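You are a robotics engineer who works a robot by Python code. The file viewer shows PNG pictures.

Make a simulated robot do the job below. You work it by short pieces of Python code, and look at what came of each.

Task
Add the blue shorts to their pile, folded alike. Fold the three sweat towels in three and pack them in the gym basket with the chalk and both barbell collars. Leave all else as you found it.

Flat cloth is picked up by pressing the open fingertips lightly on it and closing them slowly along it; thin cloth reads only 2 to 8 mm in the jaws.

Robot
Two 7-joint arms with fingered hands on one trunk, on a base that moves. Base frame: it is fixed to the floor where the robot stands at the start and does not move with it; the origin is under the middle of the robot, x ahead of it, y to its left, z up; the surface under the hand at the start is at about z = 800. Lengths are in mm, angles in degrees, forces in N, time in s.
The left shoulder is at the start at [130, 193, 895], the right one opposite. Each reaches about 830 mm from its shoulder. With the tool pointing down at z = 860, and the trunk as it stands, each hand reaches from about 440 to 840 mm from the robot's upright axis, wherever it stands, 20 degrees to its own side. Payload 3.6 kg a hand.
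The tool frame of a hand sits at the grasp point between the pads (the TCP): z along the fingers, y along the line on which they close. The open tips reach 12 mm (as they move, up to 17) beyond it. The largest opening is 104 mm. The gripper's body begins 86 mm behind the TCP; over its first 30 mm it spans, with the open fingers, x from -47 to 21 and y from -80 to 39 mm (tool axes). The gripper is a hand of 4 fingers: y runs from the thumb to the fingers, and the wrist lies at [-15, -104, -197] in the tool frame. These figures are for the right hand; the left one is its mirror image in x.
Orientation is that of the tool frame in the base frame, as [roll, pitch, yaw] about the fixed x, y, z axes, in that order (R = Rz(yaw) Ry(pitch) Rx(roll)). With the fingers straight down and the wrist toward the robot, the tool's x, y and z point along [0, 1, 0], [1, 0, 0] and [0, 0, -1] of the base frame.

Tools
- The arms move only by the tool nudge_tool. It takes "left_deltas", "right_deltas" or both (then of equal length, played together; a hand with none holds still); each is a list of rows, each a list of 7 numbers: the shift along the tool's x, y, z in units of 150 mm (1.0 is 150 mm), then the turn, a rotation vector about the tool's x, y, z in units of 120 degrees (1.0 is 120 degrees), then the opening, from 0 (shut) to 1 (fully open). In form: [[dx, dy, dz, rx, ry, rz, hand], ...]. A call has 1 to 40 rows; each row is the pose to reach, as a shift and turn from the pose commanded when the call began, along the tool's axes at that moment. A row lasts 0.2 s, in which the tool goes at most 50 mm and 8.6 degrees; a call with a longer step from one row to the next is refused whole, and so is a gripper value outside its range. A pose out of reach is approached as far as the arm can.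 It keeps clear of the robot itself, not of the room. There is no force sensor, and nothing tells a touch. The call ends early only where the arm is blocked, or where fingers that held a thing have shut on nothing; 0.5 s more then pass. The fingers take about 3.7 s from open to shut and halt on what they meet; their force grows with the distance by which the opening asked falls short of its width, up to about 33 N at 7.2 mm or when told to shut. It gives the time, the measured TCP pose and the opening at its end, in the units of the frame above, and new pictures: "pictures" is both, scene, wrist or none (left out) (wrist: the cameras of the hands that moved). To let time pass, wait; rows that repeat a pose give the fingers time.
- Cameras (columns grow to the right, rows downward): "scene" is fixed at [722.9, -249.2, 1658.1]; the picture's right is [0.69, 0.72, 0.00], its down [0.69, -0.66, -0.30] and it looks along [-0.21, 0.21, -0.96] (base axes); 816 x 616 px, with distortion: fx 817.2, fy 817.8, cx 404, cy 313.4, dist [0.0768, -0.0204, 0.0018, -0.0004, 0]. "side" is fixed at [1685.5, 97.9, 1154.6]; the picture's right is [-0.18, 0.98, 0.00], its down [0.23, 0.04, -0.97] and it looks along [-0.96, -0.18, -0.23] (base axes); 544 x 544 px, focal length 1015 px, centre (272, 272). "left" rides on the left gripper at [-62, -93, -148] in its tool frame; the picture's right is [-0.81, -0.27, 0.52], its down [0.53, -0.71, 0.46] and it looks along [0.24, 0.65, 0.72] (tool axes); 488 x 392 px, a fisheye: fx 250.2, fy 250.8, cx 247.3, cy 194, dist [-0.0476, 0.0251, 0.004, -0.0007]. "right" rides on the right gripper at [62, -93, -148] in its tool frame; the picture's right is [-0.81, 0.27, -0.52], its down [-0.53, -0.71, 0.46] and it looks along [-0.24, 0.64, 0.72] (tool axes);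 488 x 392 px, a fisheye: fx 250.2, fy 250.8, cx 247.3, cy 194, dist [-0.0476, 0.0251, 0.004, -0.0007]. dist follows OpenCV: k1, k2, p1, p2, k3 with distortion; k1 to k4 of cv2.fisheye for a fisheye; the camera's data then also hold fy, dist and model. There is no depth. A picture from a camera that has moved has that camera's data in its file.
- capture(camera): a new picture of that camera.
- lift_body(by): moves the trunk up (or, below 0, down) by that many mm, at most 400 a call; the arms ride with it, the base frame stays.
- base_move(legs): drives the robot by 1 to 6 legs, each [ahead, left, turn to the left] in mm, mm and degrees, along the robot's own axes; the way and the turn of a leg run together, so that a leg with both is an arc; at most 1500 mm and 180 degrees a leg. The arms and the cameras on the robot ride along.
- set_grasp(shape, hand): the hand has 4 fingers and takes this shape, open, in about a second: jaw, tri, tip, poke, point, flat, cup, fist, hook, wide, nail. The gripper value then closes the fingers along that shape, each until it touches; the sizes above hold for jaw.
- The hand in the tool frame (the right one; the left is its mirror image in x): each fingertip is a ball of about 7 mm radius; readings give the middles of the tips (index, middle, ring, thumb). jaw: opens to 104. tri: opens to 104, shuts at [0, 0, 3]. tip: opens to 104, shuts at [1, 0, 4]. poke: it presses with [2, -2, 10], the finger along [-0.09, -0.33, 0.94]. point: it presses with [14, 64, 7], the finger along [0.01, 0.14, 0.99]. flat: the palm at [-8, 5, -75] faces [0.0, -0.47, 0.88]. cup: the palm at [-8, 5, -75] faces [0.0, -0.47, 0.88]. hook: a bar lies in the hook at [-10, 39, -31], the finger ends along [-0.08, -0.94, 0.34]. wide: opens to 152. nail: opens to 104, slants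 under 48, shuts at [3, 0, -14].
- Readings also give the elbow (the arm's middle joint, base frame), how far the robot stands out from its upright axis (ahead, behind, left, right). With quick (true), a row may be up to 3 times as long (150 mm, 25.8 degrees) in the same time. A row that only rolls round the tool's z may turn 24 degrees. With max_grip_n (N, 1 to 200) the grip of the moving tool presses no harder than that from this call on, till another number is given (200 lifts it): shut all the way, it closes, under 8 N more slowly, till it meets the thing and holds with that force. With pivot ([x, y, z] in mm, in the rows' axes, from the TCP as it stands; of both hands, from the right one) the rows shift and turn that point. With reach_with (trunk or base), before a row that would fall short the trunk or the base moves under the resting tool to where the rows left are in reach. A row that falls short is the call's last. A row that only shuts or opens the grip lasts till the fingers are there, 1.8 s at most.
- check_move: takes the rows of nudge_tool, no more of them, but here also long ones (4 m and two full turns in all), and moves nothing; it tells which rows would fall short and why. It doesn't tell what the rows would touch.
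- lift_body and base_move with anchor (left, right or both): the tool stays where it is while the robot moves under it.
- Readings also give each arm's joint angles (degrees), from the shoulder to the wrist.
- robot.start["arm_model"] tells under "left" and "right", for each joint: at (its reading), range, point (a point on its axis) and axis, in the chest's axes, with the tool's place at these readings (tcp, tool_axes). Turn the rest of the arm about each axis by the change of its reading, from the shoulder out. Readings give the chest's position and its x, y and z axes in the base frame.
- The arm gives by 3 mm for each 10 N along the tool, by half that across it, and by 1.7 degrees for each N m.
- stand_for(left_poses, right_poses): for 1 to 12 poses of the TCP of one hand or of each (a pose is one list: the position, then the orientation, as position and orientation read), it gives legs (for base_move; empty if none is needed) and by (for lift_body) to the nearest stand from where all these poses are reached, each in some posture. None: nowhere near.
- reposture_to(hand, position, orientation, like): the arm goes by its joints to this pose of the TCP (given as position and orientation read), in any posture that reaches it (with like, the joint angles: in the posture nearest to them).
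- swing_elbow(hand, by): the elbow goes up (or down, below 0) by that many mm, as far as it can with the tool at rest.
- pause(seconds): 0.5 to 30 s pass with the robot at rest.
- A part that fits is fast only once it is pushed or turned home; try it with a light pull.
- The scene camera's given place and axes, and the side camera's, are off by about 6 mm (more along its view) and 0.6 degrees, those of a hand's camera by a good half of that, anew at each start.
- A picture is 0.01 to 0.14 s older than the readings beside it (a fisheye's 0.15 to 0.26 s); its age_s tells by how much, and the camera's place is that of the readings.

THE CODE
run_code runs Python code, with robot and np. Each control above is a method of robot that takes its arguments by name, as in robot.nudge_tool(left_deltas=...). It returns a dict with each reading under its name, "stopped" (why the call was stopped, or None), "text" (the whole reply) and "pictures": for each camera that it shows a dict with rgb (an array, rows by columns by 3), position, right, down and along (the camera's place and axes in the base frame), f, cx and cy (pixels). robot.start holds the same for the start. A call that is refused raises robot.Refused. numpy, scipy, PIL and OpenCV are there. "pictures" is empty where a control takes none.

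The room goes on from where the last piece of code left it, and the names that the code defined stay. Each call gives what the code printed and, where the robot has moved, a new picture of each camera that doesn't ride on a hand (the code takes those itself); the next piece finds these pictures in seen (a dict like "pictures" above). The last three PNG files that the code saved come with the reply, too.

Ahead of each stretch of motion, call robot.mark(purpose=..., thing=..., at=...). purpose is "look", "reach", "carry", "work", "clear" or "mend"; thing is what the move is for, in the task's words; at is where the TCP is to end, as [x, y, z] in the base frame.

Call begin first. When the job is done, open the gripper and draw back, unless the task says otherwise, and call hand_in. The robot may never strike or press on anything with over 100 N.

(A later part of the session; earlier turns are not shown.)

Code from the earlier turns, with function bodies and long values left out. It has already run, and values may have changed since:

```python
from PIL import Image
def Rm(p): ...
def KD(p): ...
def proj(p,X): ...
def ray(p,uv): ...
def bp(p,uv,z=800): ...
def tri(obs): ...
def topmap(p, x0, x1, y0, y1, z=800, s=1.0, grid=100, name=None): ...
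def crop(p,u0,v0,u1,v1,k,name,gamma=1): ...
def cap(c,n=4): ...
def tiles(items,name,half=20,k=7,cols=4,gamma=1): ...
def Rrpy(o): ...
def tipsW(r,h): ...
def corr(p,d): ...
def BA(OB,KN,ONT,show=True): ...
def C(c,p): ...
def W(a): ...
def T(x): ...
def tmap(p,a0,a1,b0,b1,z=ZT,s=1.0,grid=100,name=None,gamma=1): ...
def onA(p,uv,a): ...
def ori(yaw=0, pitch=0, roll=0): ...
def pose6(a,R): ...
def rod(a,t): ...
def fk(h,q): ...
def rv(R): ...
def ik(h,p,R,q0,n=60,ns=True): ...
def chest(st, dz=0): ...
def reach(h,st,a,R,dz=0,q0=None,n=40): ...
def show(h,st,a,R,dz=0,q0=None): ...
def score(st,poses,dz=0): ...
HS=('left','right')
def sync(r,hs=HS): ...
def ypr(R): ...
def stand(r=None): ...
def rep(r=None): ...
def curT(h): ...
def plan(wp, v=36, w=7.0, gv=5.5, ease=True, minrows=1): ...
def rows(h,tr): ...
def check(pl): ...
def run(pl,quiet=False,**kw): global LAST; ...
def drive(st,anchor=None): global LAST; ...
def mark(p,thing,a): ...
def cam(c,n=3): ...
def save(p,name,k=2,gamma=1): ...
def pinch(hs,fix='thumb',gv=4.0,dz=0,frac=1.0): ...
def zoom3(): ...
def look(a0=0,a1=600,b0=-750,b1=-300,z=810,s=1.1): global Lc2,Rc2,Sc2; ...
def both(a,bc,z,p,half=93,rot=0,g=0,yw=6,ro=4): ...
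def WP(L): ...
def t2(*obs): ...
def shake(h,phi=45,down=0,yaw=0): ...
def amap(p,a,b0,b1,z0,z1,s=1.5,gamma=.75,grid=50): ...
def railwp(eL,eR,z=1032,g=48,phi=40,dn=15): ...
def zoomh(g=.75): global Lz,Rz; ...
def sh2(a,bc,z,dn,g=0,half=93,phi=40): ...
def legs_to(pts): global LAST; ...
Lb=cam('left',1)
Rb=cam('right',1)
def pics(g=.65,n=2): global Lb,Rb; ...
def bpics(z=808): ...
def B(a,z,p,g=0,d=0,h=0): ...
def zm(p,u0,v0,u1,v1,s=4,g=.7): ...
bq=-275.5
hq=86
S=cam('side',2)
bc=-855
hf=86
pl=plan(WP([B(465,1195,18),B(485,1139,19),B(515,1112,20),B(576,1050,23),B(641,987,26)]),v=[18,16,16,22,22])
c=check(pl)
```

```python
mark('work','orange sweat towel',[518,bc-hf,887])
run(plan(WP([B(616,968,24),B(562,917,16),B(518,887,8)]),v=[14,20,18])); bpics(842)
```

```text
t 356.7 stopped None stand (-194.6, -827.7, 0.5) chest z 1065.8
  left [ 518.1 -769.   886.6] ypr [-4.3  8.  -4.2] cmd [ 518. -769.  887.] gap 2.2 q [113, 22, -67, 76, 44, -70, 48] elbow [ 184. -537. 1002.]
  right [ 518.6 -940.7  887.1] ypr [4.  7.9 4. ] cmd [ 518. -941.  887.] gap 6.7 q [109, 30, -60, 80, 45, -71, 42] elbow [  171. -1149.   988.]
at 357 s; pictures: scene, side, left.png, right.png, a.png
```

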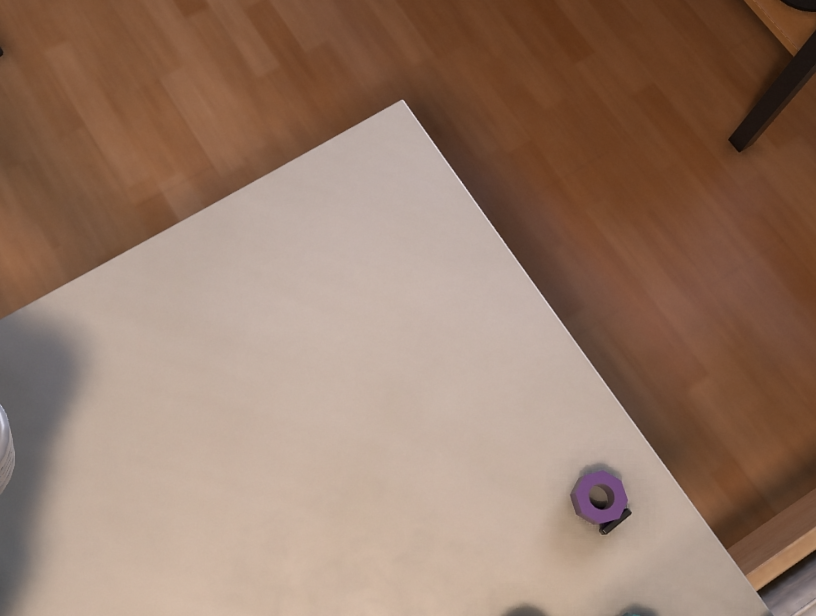

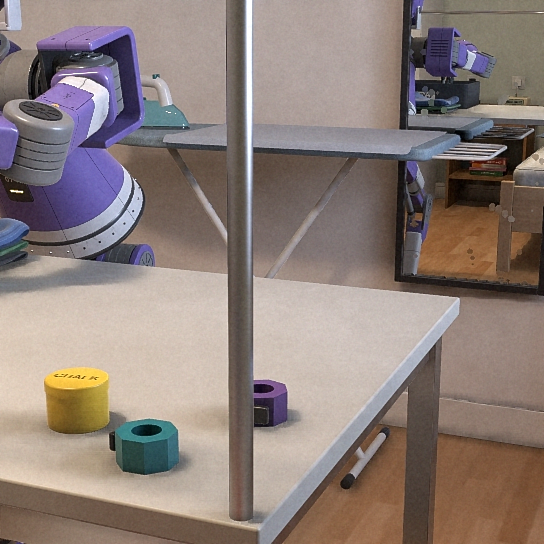

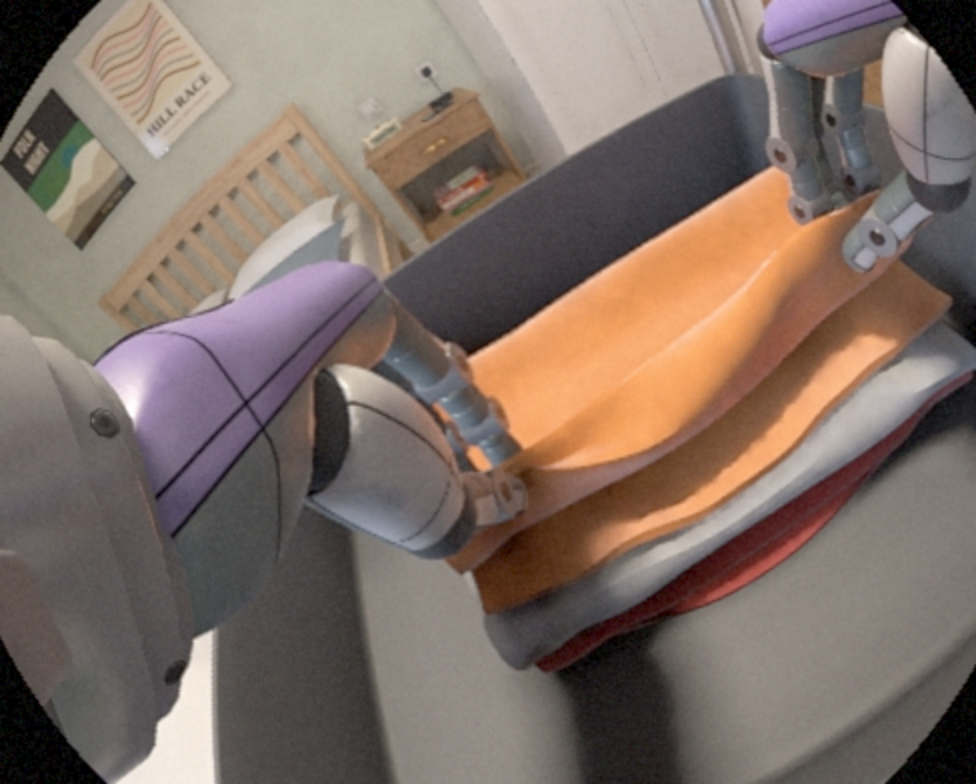

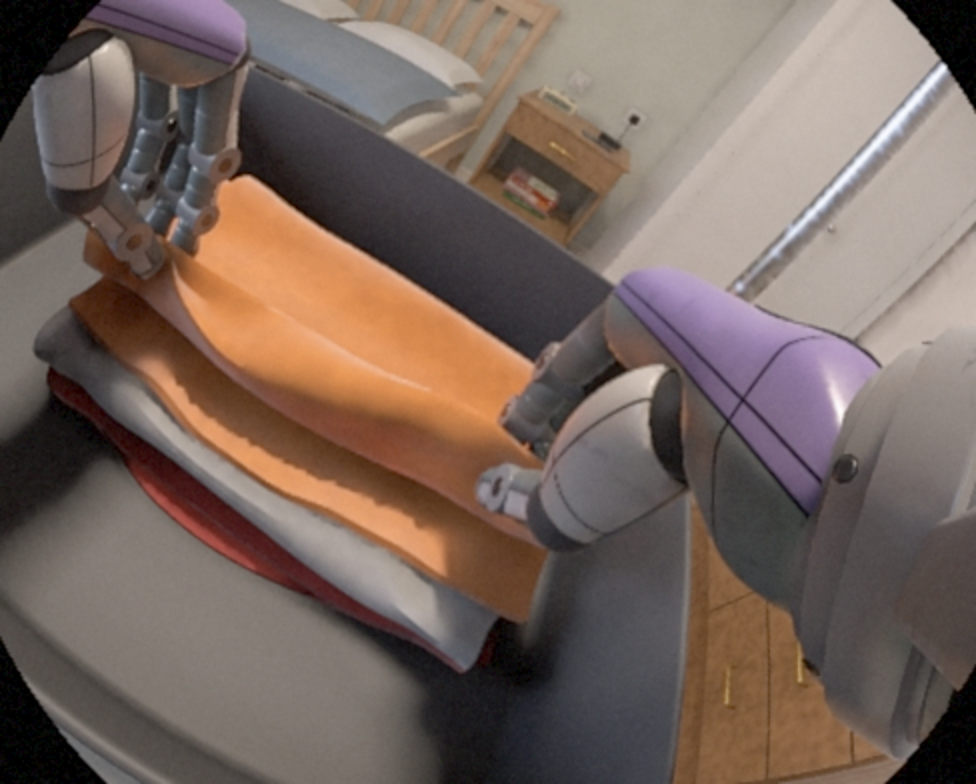

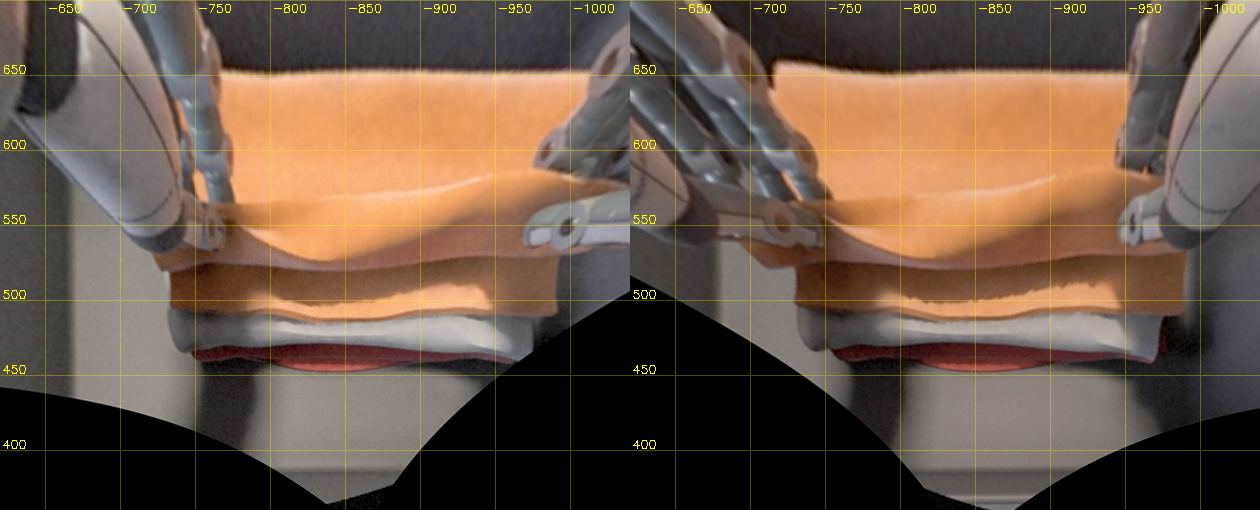

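```python
mark('work','orange sweat towel',[494,bc-hf,860])
run(plan(WP([B(503,871,7),B(494,860,6)]),v=16))
mark('clear','orange sweat towel',[470,bc-hf,1010])
run(plan(WP([B(493,863,6,26),B(492,884,6,44),B(490,935,7,54),B(470,1010,10,70)]),v=[12,12,26,36],gv=6))
bpics(846)
```

```text
t 357.9 stopped None stand (-194.5, -827.7, 0.5) chest z 1065.9
  left [ 494.6 -768.8  860.2] ypr [-4.2  6.  -4. ] cmd [ 494. -769.  860.] gap 2.2 q [111, 24, -69, 82, 44, -71, 52] elbow [ 178. -524.  991.]
  right [ 495.  -940.4  860.2] ypr [3.9 6.2 4.1] cmd [ 494. -941.  860.] gap 6.7 q [106, 33, -62, 86, 45, -71, 46] elbow [  161. -1164.   977.]
t 361.6 stopped None stand (-194.6, -827.7, 0.5) chest z 1065.3
  left [ 469.2 -768.5 1009.6] ypr [-4.1  9.9 -3.7] cmd [ 470. -769. 1010.] gap 69.9 q [124, 25, -64, 88, 51, -84, 52] elbow [ 182. -519. 1060.]
  right [ 470. -941. 1010.] ypr [ 4.1 10.1  3.9] cmd [ 470. -941. 1010.] gap 70.2 q [119, 34, -57, 92, 52, -85, 45] elbow [  169. -1168.  1042.]
at 362 s; pictures: scene, side, left.png, right.png, a.png
```

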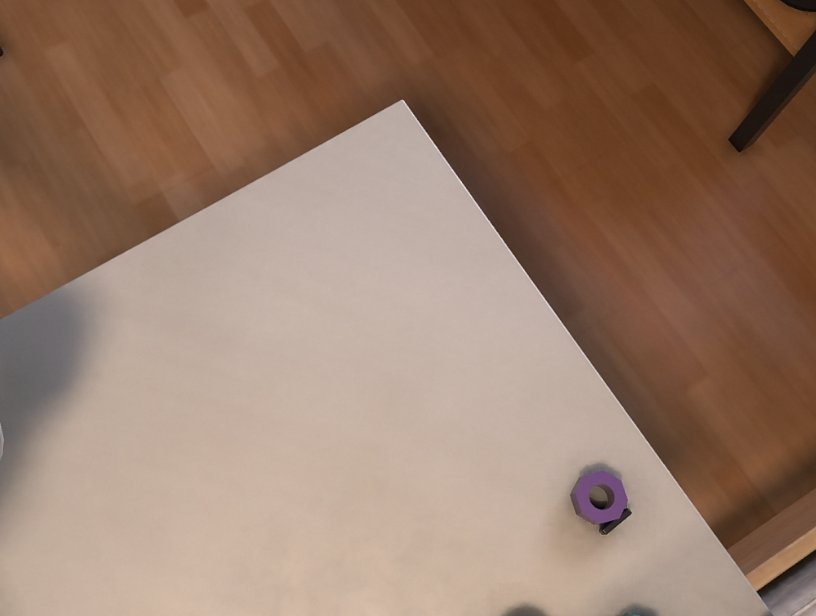

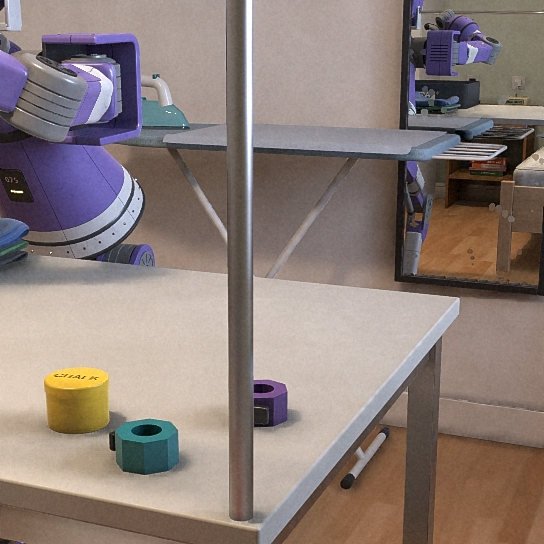

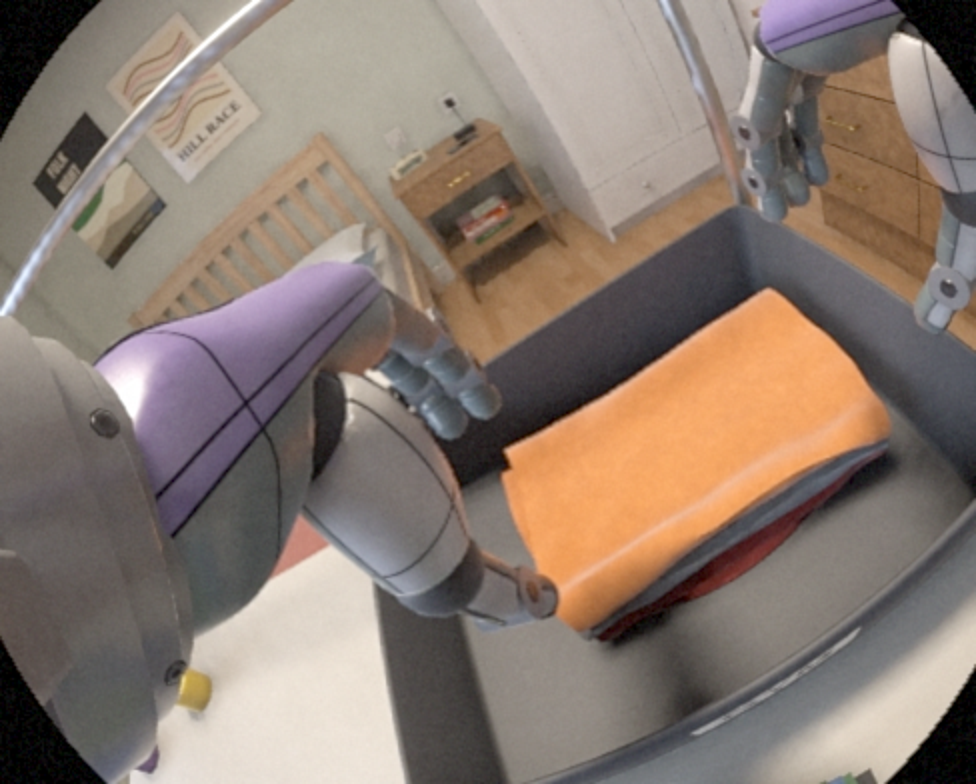

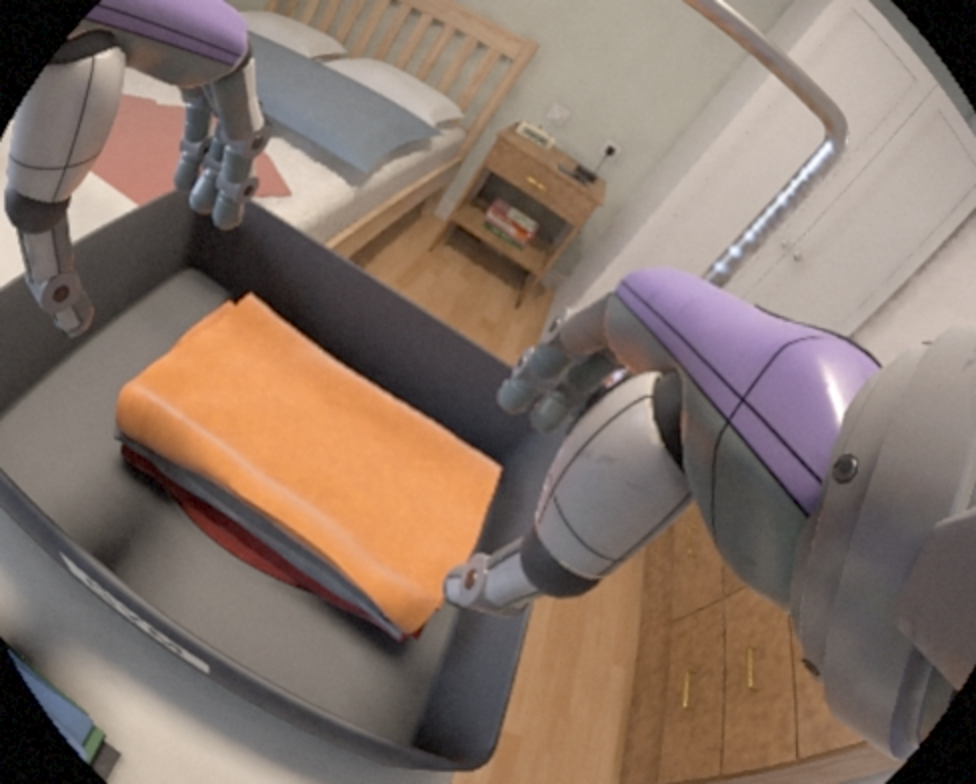

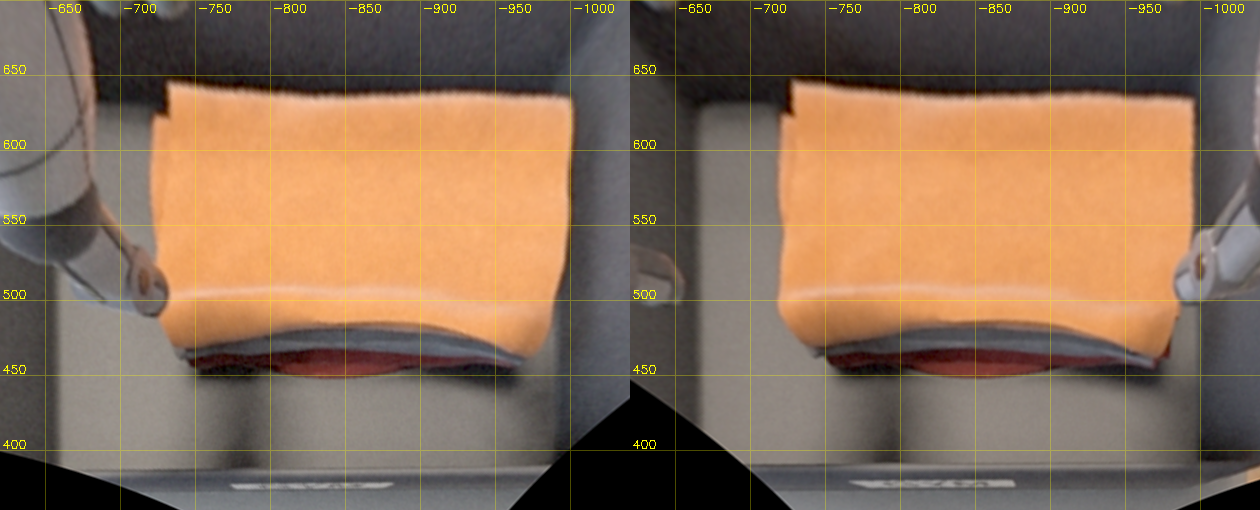

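```python
pics(.6,3)
Image.fromarray(np.hstack([tmap(p,350,700,-900,-600,z=z,s=1.3,gamma=.55,grid=25) for p,z in ((Lb,805),(Rb,805),(Lb,912),(Rb,912))])).save('a.png')
Sc=cam('scene',3); S=cam('side',3)
Image.fromarray(np.hstack([tmap(Sc,440,560,-140,-20,z=828,s=5,gamma=.7,grid=20),tmap(S,560,680,-180,-60,z=828,s=5,gamma=.7,grid=20)])).save('b.png')
crop(S,20,350,320,500,4,'c.png',.75)
```

```text
at 362 s; pictures: a.png, b.png, c.png
```

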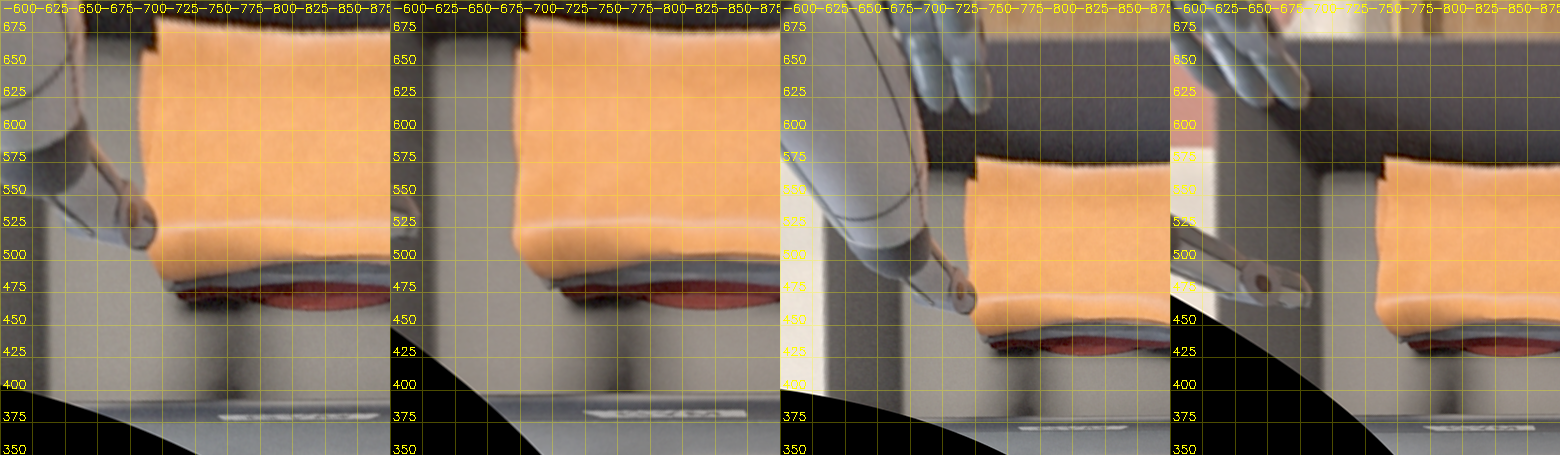

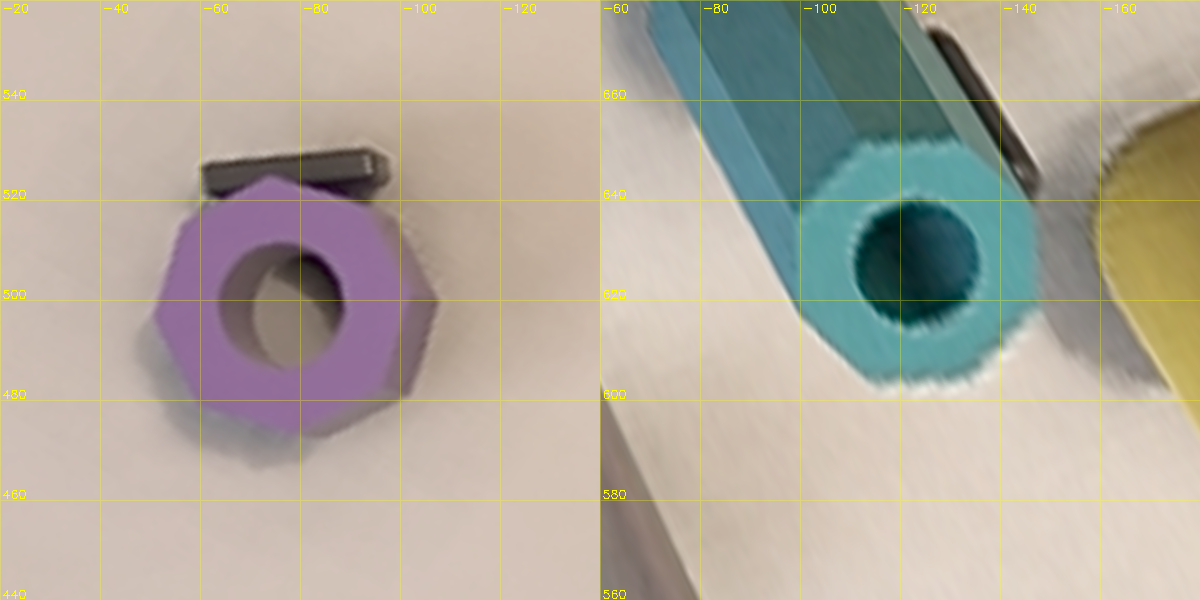

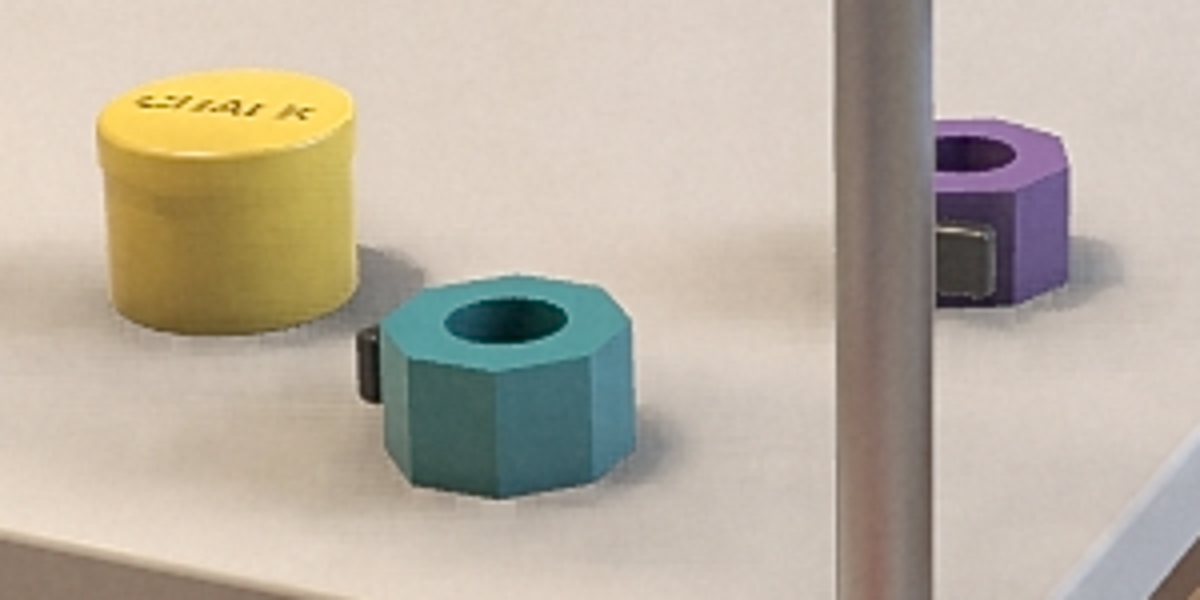

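```python
def tst(h,st,p,ypr):
    R=ori(*ypr); q,err,mg,el=reach(h,st,p,R,0,None,80)
    print(h[0],st[:2],p,ypr,'err %.0f'%err,'q',q.round().astype(int),'mg %.0f j%d'%(mg.min(),mg.argmin()+1),'elb',el.round())
for sa in(-190,-165):
    S1=(sa,-270,0); print('--- S1')
    for p_ in(5,10,15): tst('left',S1,[627,-123,818],(0,p_,0))
    tst('left',S1,[627,-123,818],(0,8,-6))
    for p_ in(5,12): tst('right',S1,[576,-223,825],(20,p_,0))
    tst('right',S1,[499,-76,817],(72.5,8,-8))
    for sb in(-560,-600):
        S2=(sa,sb,0); print('--- S2')
        tst('right',S2,[595,-683,828],(0,12,0))
        tst('left',S2,[428,-742,821],(-90,10,0))
        tst('left',S2,[428,-742,821],(-75,10,0))
        tst('left',S2,[499,-76,817],(72.5,8,0))
        tst('left',S2,[499,-76,817],(72.5,10,6))
        tst('left',S2,[505,-684,821],(0,10,6))
        tst('left',S2,[576,-223,825],(10,8,0))
```

```text
--- S1
l (-190, -270) [627, -123, 818] (0, 5, 0) err 2 q [118   2 -67  11  59 -46  12] mg 9 j4 elb [ 214.  -93. 1028.]
l (-190, -270) [627, -123, 818] (0, 10, 0) err 0 q [113  12 -68  34  48 -47  27] mg 32 j4 elb [ 209.  -39. 1001.]
l (-190, -270) [627, -123, 818] (0, 15, 0) err 0 q [110  17 -68  44  41 -45  35] mg 40 j2 elb [202. -14. 985.]
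l (-190, -270) [627, -123, 818] (0, 8, -6) err 0 q [114  11 -66  28  57 -46  20] mg 26 j4 elb [ 210.  -44. 1006.]
r (-190, -270) [576, -223, 825] (20, 5, 0) err 0 q [117  -5 -72  29  59 -50  16] mg 18 j2 elb [ 209. -409. 1016.]
r (-190, -270) [576, -223, 825] (20, 12, 0) err 0 q [112   3 -71  46  47 -48  27] mg 26 j2 elb [ 209. -451.  990.]
r (-190, -270) [499, -76, 817] (72.5, 8, -8) err 6 q [117 -21 -69  12  96 -50 -56] mg 2 j2 elb [ 184. -328. 1023.]
--- S2
r (-190, -560) [595, -683, 828] (0, 12, 0) err 0 q [108  19 -64  57  36 -57  40] mg 42 j2 elb [ 196. -831.  975.]
l (-190, -560) [428, -742, 821] (-90, 10, 0) err 0 q [112 -10 -66  32 101 -65 -60] mg 13 j2 elb [ 200. -447.  999.]
l (-190, -560) [428, -742, 821] (-75, 10, 0) err 0 q [110  -1 -71  54  88 -53 -30] mg 22 j2 elb [ 205. -399.  980.]
l (-190, -560) [499, -76, 817] (72.5, 8, 0) err 0 q [115  40 -79  48  36 -81  84] mg 34 j6 elb [ 156. -189. 1012.]
l (-190, -560) [499, -76, 817] (72.5, 10, 6) err 0 q [115  35 -80  40  34 -83  79] mg 32 j6 elb [ 172. -214. 1013.]
l (-190, -560) [505, -684, 821] (0, 10, 6) err 0 q [115 -10 -84  50  33 -72  65] mg 13 j2 elb [ 200. -452. 1006.]
l (-190, -560) [576, -223, 825] (10, 8, 0) err 0 q [109  38 -65  54  52 -53  29] mg 52 j4 elb [ 158. -196.  994.]
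--- S2
r (-190, -600) [595, -683, 828] (0, 12, 0) err 0 q [109  14 -66  55  34 -57  43] mg 37 j2 elb [ 202. -844.  979.]
l (-190, -600) [428, -742, 821] (-90, 10, 0) err 0 q [109  -1 -63  44  97 -67 -56] mg 22 j2 elb [ 206. -440.  981.]
l (-190, -600) [428, -742, 821] (-75, 10, 0) err 0 q [107   6 -68  62  86 -56 -30] mg 29 j2 elb [ 204. -402.  967.]
l (-190, -600) [499, -76, 817] (72.5, 8, 0) err 0 q [114  39 -74  39  34 -76  77] mg 37 j4 elb [ 158. -232. 1011.]
l (-190, -600) [499, -76, 817] (72.5, 10, 6) err 0 q [115  33 -74  28  31 -76  72] mg 26 j4 elb [ 178. -263. 1013.]
l (-190, -600) [505, -684, 821] (0, 10, 6) err 0 q [114  -2 -83  61  32 -75  66] mg 21 j2 elb [ 209. -446. 1000.]
l (-190, -600) [576, -223, 825] (10, 8, 0) err 0 q [110  39 -64  48  56 -51  20] mg 46 j4 elb [ 155. -231.  997.]
--- S1
l (-165, -270) [627, -123, 818] (0, 5, 0) err 0 q [113  16 -68  42  50 -55  29] mg 39 j2 elb [ 230.  -19. 1000.]
l (-165, -270) [627, -123, 818] (0, 10, 0) err 0 q [110  20 -69  51  44 -53  36] mg 43 j2 elb [223.   3. 987.]
l (-165, -270) [627, -123, 818] (0, 15, 0) err 0 q [108  23 -69  58  37 -51  42] mg 46 j2 elb [215.  19. 975.]
l (-165, -270) [627, -123, 818] (0, 8, -6) err 0 q [110  20 -67  48  51 -51  32] mg 43 j2 elb [222.   5. 988.]
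r (-165, -270) [576, -223, 825] (20, 5, 0) err 0 q [113   3 -71  48  52 -56  27] mg 26 j2 elb [ 236. -452.  998.]
r (-165, -270) [576, -223, 825] (20, 12, 0) err 0 q [109   8 -70  59  42 -53  34] mg 31 j2 elb [ 231. -478.  976.]
r (-165, -270) [499, -76, 817] (72.5, 8, -8) err 0 q [114 -10 -75  36  88 -49 -38] mg 13 j2 elb [ 226. -381. 1002.]
--- S2
r (-165, -560) [595, -683, 828] (0, 12, 0) err 0 q [106  24 -65  68  35 -61  45] mg 47 j2 elb [ 211. -856.  968.]
l (-165, -560) [428, -742, 821] (-90, 10, 0) err 0 q [109  -3 -68  49  97 -63 -49] mg 20 j2 elb [ 229. -411.  980.]
l (-165, -560) [428, -742, 821] (-75, 10, 0) err 0 q [108   3 -72  65  83 -53 -22] mg 26 j2 elb [ 229. -379.  971.]
l (-165, -560) [499, -76, 817] (72.5, 8, 0) err 0 q [115  47 -83  60  39 -85  89] mg 30 j6 elb [ 159. -159. 1017.]
l (-165, -560) [499, -76, 817] (72.5, 10, 6) err 0 q [117  43 -85  54  38 -87  85] mg 28 j6 elb [ 174. -178. 1019.]
l (-165, -560) [505, -684, 821] (0, 10, 6) err 0 q [115  -7 -86  61  33 -77  70] mg 16 j2 elb [ 230. -433. 1004.]
l (-165, -560) [576, -223, 825] (10, 8, 0) err 0 q [107  44 -66  65  50 -55  34] mg 60 j6 elb [ 162. -169.  991.]
--- S2
r (-165, -600) [595, -683, 828] (0, 12, 0) err 0 q [107  19 -67  66  33 -62  48] mg 42 j2 elb [ 220. -869.  971.]
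l (-165, -600) [428, -742, 821] (-90, 10, 0) err 0 q [107   4 -65  57  95 -65 -48] mg 27 j2 elb [ 228. -413.  966.]
l (-165, -600) [428, -742, 821] (-75, 10, 0) err 0 q [106   9 -69  71  83 -55 -23] mg 32 j2 elb [ 226. -383.  960.]
l (-165, -600) [499, -76, 817] (72.5, 8, 0) err 0 q [113  47 -78  54  37 -80  83] mg 35 j6 elb [ 156. -198. 1012.]
l (-165, -600) [499, -76, 817] (72.5, 10, 6) err 0 q [114  43 -80  47  35 -82  79] mg 33 j6 elb [ 172. -216. 1013.]
l (-165, -600) [505, -684, 821] (0, 10, 6) err 0 q [115   1 -86  70  33 -79  71] mg 24 j2 elb [ 236. -430. 1002.]
l (-165, -600) [576, -223, 825] (10, 8, 0) err 0 q [107  46 -65  60  55 -53  27] mg 58 j4 elb [ 157. -203.  993.]
at 362 s; pictures: none, as the robot has not moved
```

```python
for S_ in [(-180,-460,0),(-180,-490,0),(-165,-480,0)]:
    print('---')
    tst('left',S_,[627,-123,818],(0,12,0)); tst('left',S_,[627,-123,818],(0,10,-6))
    tst('right',S_,[576,-223,825],(30,14,0)); tst('right',S_,[576,-223,825],(30,18,0)); tst('right',S_,[595,-683,828],(0,16,0))
    tst('left',S_,[428,-742,821],(-75,12,0)); tst('left',S_,[428,-742,821],(-70,10,-6))
    tst('left',S_,[499,-76,817],(72.5,10,6)); tst('left',S_,[505,-684,821],(0,10,6)); tst('left',S_,[505,-684,821],(0,10,0))
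# how far the robot's waist and thighs stand from the table edge: scene picture now does not show them, so use the side picture
crop(S,0,120,220,300,5,'a.png',.75)
```

```text
---
l (-180, -460) [627, -123, 818] (0, 12, 0) err 0 q [112  27 -61  27  67 -41  -4] mg 25 j4 elb [ 197. -148. 1002.]
l (-180, -460) [627, -123, 818] (0, 10, -6) err 3 q [116  21 -54  11  76 -42 -18] mg 9 j4 elb [ 210. -176. 1021.]
r (-180, -460) [576, -223, 825] (30, 14, 0) err 84 q [116 -23 -92   8  74 -29  15] mg 0 j2 elb [ 185. -504. 1009.]
r (-180, -460) [576, -223, 825] (30, 18, 0) err 27 q [116 -23 -90  18  62 -26  27] mg 0 j2 elb [ 185. -504. 1009.]
r (-180, -460) [595, -683, 828] (0, 16, 0) err 0 q [103  33 -60  67  38 -51  35] mg 56 j2 elb [ 172. -803.  962.]
l (-180, -460) [428, -742, 821] (-75, 12, 0) err 0 q [115 -22 -77  26 100 -47 -40] mg 1 j2 elb [ 188. -409. 1009.]
l (-180, -460) [428, -742, 821] (-70, 10, -6) err 3 q [117 -23 -85  22 110 -47 -35] mg 0 j2 elb [ 186. -416. 1018.]
l (-180, -460) [499, -76, 817] (72.5, 10, 6) err 0 q [122  33 -96  57  46 -93  96] mg 22 j6 elb [ 188. -120. 1034.]
l (-180, -460) [505, -684, 821] (0, 10, 6) err 29 q [119 -23 -95  37  42 -64  71] mg 0 j2 elb [ 187. -416. 1023.]
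l (-180, -460) [505, -684, 821] (0, 10, 0) err 16 q [117 -23 -90  36  39 -62  72] mg 0 j2 elb [ 186. -416. 1017.]
---
l (-180, -490) [627, -123, 818] (0, 12, 0) err 2 q [115  23 -56  11  74 -39 -21] mg 9 j4 elb [ 208. -200. 1020.]
l (-180, -490) [627, -123, 818] (0, 10, -6) err 13 q [114  26 -60  16  82 -42 -18] mg 14 j4 elb [ 201. -183. 1013.]
r (-180, -490) [576, -223, 825] (30, 14, 0) err 50 q [116 -23 -90  22  58 -28  32] mg 0 j2 elb [ 185. -534. 1010.]
r (-180, -490) [576, -223, 825] (30, 18, 0) err 43 q [115 -23 -90  22  53 -26  35] mg 0 j2 elb [ 184. -534. 1006.]
r (-180, -490) [595, -683, 828] (0, 16, 0) err 0 q [103  31 -61  67  36 -53  39] mg 54 j2 elb [ 179. -819.  961.]
l (-180, -490) [428, -742, 821] (-75, 12, 0) err 0 q [113 -12 -76  42  94 -47 -32] mg 11 j2 elb [ 206. -390.  995.]
l (-180, -490) [428, -742, 821] (-70, 10, -6) err 0 q [114 -14 -76  36  95 -49 -28] mg 9 j2 elb [ 203. -402. 1001.]
l (-180, -490) [499, -76, 817] (72.5, 10, 6) err 0 q [120  36 -92  55  43 -91  92] mg 24 j6 elb [ 182. -140. 1028.]
l (-180, -490) [505, -684, 821] (0, 10, 6) err 10 q [118 -23 -90  35  38 -67  67] mg 0 j2 elb [ 186. -446. 1018.]
l (-180, -490) [505, -684, 821] (0, 10, 0) err 0 q [116 -23 -86  34  37 -65  68] mg 0 j2 elb [ 186. -444. 1014.]
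---
l (-165, -480) [627, -123, 818] (0, 12, 0) err 0 q [110  33 -61  36  67 -42  -1] mg 34 j4 elb [ 196. -137.  994.]
l (-165, -480) [627, -123, 818] (0, 10, -6) err 0 q [112  29 -55  23  75 -45 -13] mg 21 j4 elb [ 209. -159. 1006.]
r (-165, -480) [576, -223, 825] (30, 14, 0) err 35 q [117 -23 -90  22  60 -31  30] mg 0 j2 elb [ 200. -524. 1013.]
r (-165, -480) [576, -223, 825] (30, 18, 0) err 28 q [116 -23 -90  22  55 -28  34] mg 0 j2 elb [ 200. -524. 1008.]
r (-165, -480) [595, -683, 828] (0, 16, 0) err 0 q [102  34 -61  73  36 -54  40] mg 57 j2 elb [ 183. -827.  958.]
l (-165, -480) [428, -742, 821] (-75, 12, 0) err 0 q [112 -11 -78  46  91 -46 -27] mg 12 j2 elb [ 222. -376.  993.]
l (-165, -480) [428, -742, 821] (-70, 10, -6) err 0 q [113 -13 -78  42  93 -48 -22] mg 10 j2 elb [ 220. -386.  998.]
l (-165, -480) [499, -76, 817] (72.5, 10, 6) err 0 q [122  38 -96  63  46 -93  97] mg 22 j6 elb [ 190. -117. 1036.]
l (-165, -480) [505, -684, 821] (0, 10, 6) err 9 q [118 -23 -90  39  37 -69  69] mg 0 j2 elb [ 201. -436. 1018.]
l (-165, -480) [505, -684, 821] (0, 10, 0) err 0 q [116 -22 -86  39  36 -68  70] mg 1 j2 elb [ 202. -432. 1012.]
at 362 s; pictures: a.png
```

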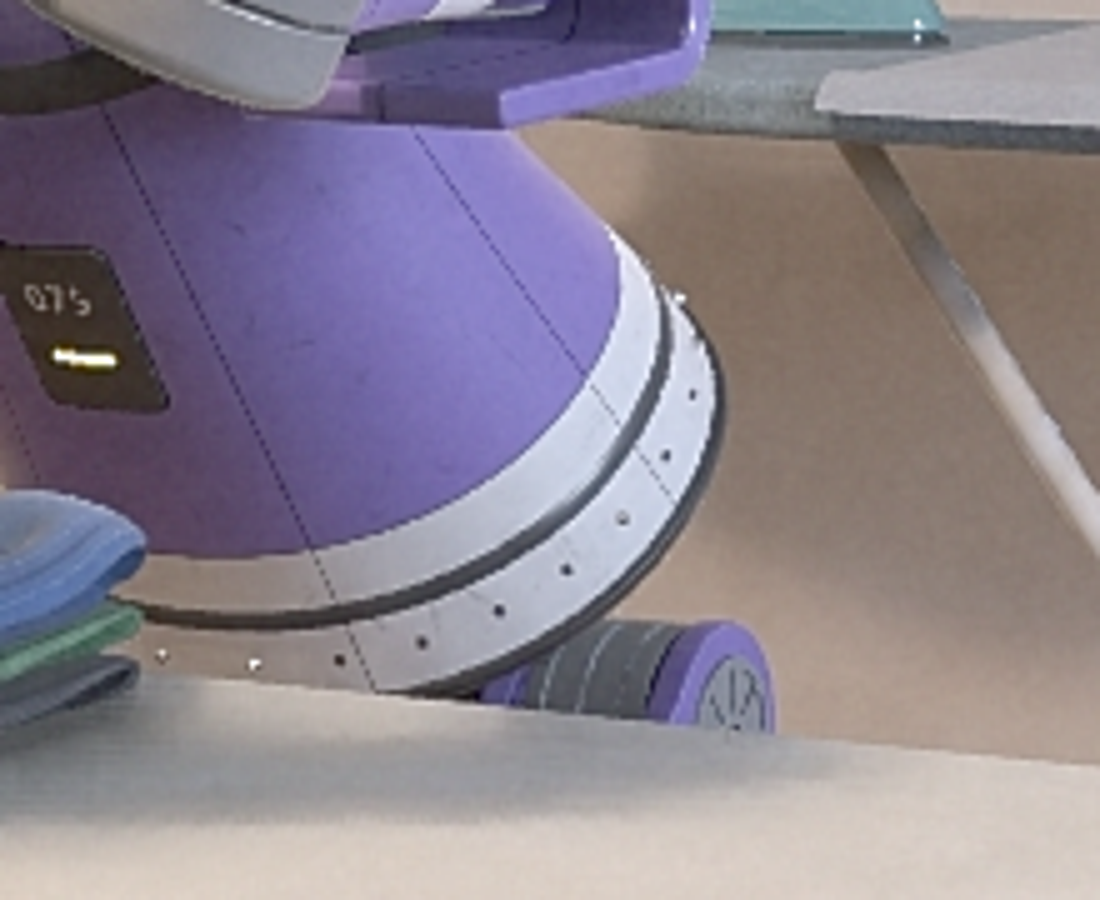

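```python
mark('reach','teal barbell collar and chalk',[576,-221,823])
drive((-188,-278,0))
RTl=ori(0,10,0); RCh=ori(28,10,0)
pl=plan({'left':[([612,-124,895],RTl,78)],'right':[([560,-232,905],RCh,82)]},v=34)
c=check(pl); print(c['text'][:30])
pl2=plan({'left':[([612,-124,895],RTl,78),([627,-125,820],RTl,78)],'right':[([560,-232,905],RCh,82),([576,-221,823],RCh,82)]},v=34)
c2=check(pl2); print(c2['text'][:300])
if 'every row' in c['text']:
    run(pl); pics(.7,3)
    Image.fromarray(np.hstack([tmap(p,540,680,-270,-70,z=z,s=2,gamma=.7,grid=20) for p,z in((Lb,828),(Rb,828),(Lb,842),(Rb,842))])).save('a.png')
```

```text
t 367.0 stopped None stand (-191.6, -277.7, 0.8) chest z 1065.3
  left [ 472.1 -222.3 1009.9] ypr [-4.1  9.9 -3.7] cmd [ 472.1 -222.3 1009.9] gap 70.6 q [124, 25, -64, 88, 51, -84, 52] elbow [ 185.   26. 1060.]
  right [ 472.9 -394.6 1009.7] ypr [ 4.3 10.1  3.9] cmd [ 472.9 -394.6 1009.7] gap 70.4 q [119, 34, -57, 91, 52, -85, 45] elbow [ 172. -622. 1042.]
rows 8 every row is in reach
left fingertips at the last pose, as now bent (base frame): [[962.0, -156.0, 898.0], [965.0, -139.0, 898.0], [969.0, -123.0, 902.0], [881.0, -133.0, 884.0]]
right fingertips at the last pose, as now bent (base frame): [[887.0, -219.0, 909.0], [892.0, -235.0, 909.0], [897.0, -252.0, 913.0], [808.0, -248.0, 895.0]]
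every row is in reach
left fin
rows 11 every row is in reach
left fingertips at the last pose, as now bent (base frame): [[976.0, -160.0, 823.0], [980.0, -143.0, 823.0], [983.0, -127.0, 827.0], [895.0, -137.0, 810.0]]
right fingertips at the last pose, as now bent (base frame): [[905.0, -211.0, 826.0], [910.0, -228.0, 826.0], [915.0, -244.0, 831.0], [826.0, -240.0, 813.0]]
every row is in reach
left fingertips at the last pose, as now bent (base frame): [[976.0, -160.0, 823.0], [980.0, -143.0, 823.0], [983.0, -127.0, 827.0], [895.0, -137.0, 810.0]]
right fingertips at the last pose, as now bent (base frame): [[905.0, -211.0, 826.0], [910.0, -228.0, 826.0], [915.0, -24
t 369.0 stopped None stand (-191.5, -277.5, 0.8) chest z 1065.3
  left [ 611.5 -123.   894.9] ypr [-0.1  9.8 -0. ] cmd [ 612. -124.  895.] gap 78.7 q [118, 15, -64, 41, 49, -57, 25] elbow [ 200.  -28. 1031.]
  right [ 560.  -231.7  905.6] ypr [28.  10.  -0.1] cmd [ 560. -232.  905.] gap 82.1 q [117, 4, -61, 48, 55, -58, 12] elbow [ 209. -465. 1022.]
at 369 s; pictures: scene, side, left.png, right.png, a.png
```

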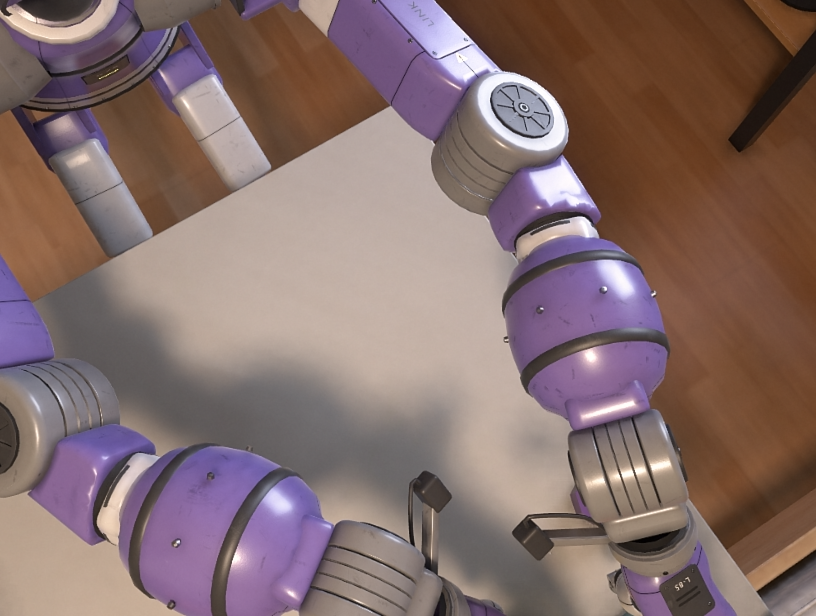

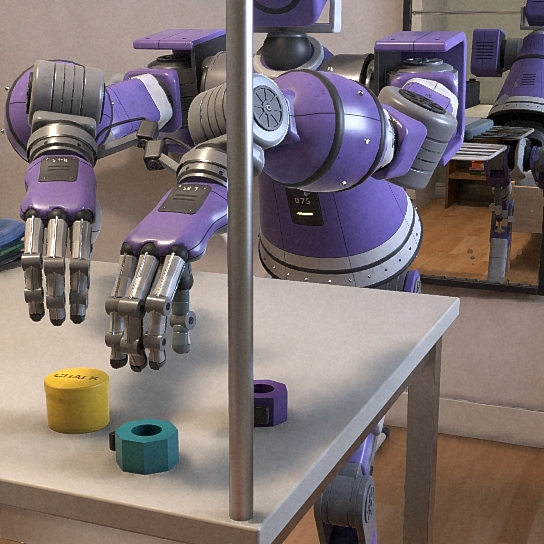

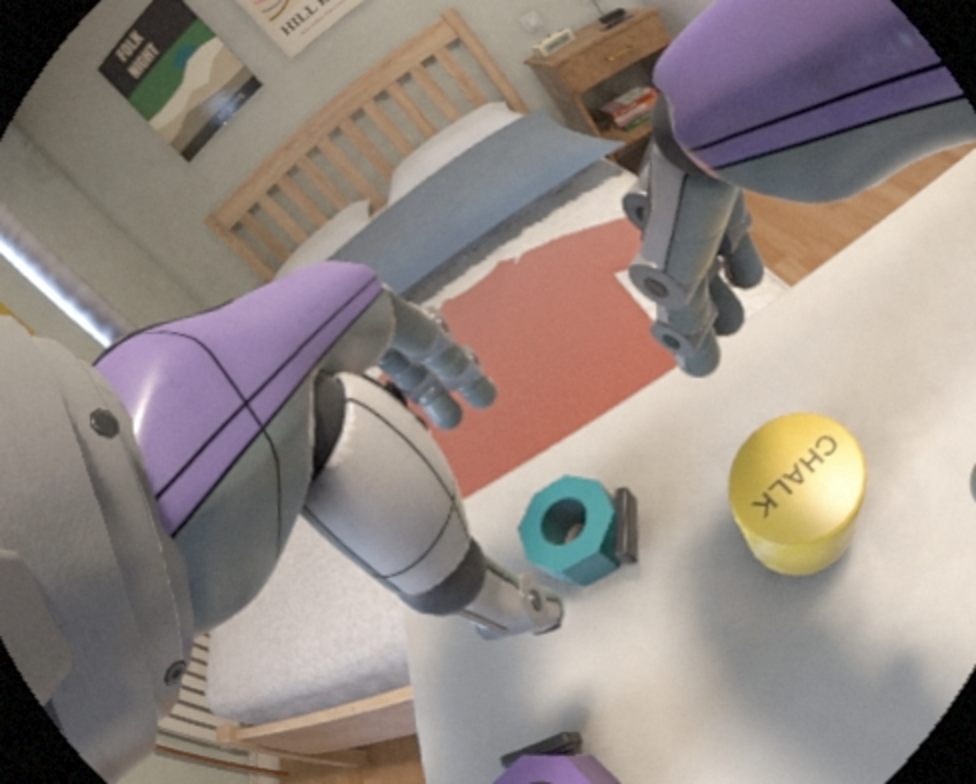

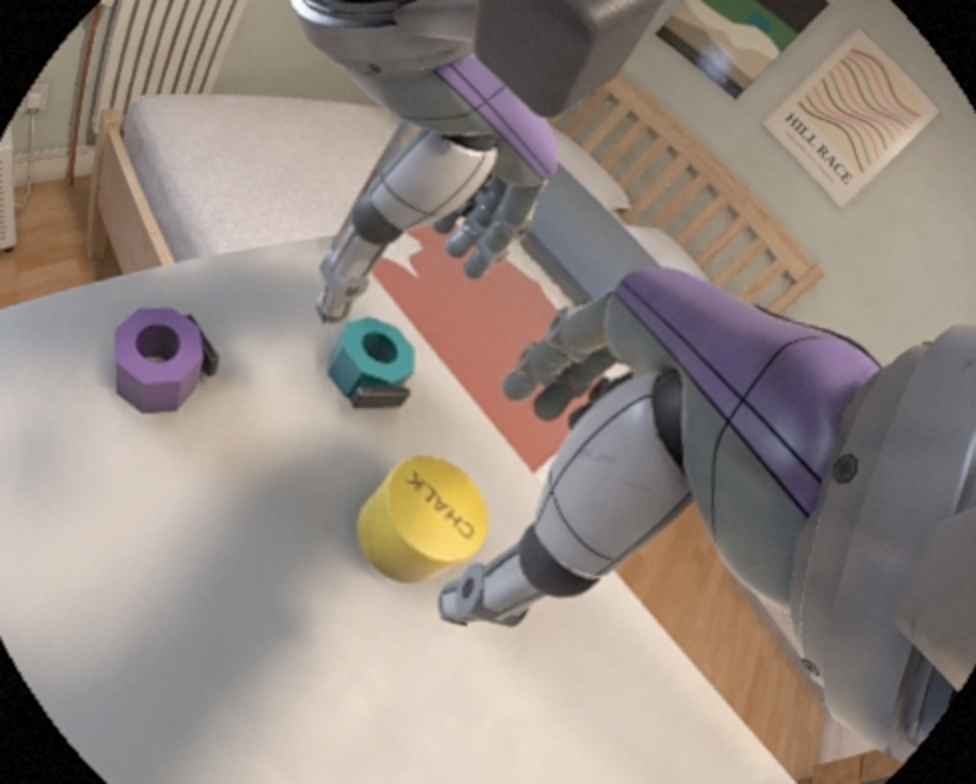

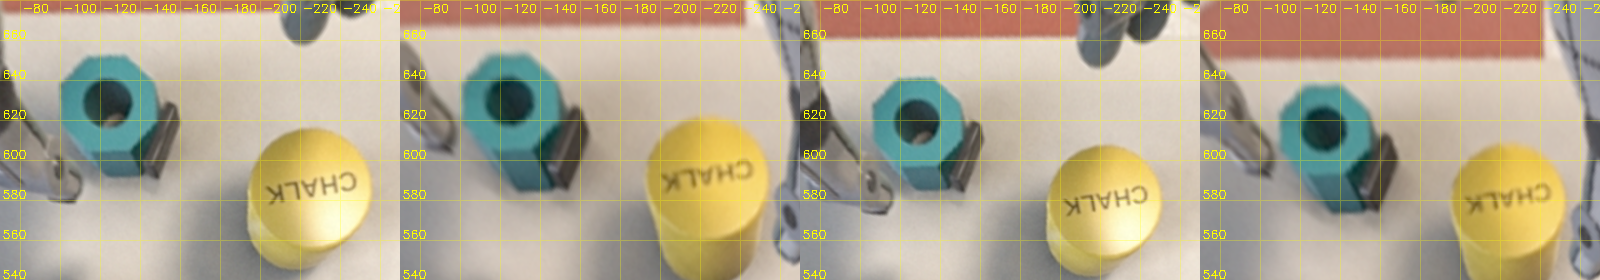

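```python
pl=plan({'left':[([626.5,-126,852],RTl,78),([628.3,-126,820],RTl,76)],'right':[([576,-223,862],RCh,82),([578.3,-222.3,823],RCh,82)]},v=[22,12])
run(pl)
pl=plan({'left':[(None,None,38)],'right':[(None,None,44)]},gv=6,ease=False)
for h in HS: pl[h]+=[pl[h][-1]]*2
r=run(pl,max_grip_n=16); print(r['left_fingertips'],r['right_fingertips']); pics(.7)
```

```text
t 370.9 stopped None stand (-191.5, -277.5, 0.8) chest z 1065.2
  left [ 628.3 -125.7  819.8] ypr [-0.1  9.8  0.1] cmd [ 628.3 -126.   820. ] gap 75.8 q [116, 4, -62, 16, 51, -43, 15] elbow [ 204.  -87. 1017.]
  right [ 578.  -221.9  822.9] ypr [27.8 10.  -0.1] cmd [ 578.3 -222.3  823. ] gap 82.2 q [115, -2, -73, 30, 66, -43, 6] elbow [ 204. -427. 1009.]
t 374.0 stopped None stand (-191.5, -277.5, 0.8) chest z 1065.2
  left [ 628.4 -125.5  820. ] ypr [-0.1  9.8  0.1] cmd [ 628.3 -126.   820. ] gap 41.8 q [116, 4, -62, 17, 51, -43, 15] elbow [ 204.  -87. 1017.]
  right [ 578.  -221.6  823. ] ypr [27.9 10.  -0.1] cmd [ 578.3 -222.3  823. ] gap 50.2 q [115, -2, -73, 30, 66, -43, 6] elbow [ 204. -427. 1009.]
[[-5.9, 29.5, 3.9], [11.3, 29.6, 3.6], [27.7, 23.4, -0.2], [-0.1, -26.7, 2.4]] [[5.9, 33.6, 3.6], [-11.4, 34.2, 3.7], [-28.3, 28.3, 0.7], [1.2, -32.4, 3.3]]
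at 374 s; pictures: scene, side, left.png, right.png
```

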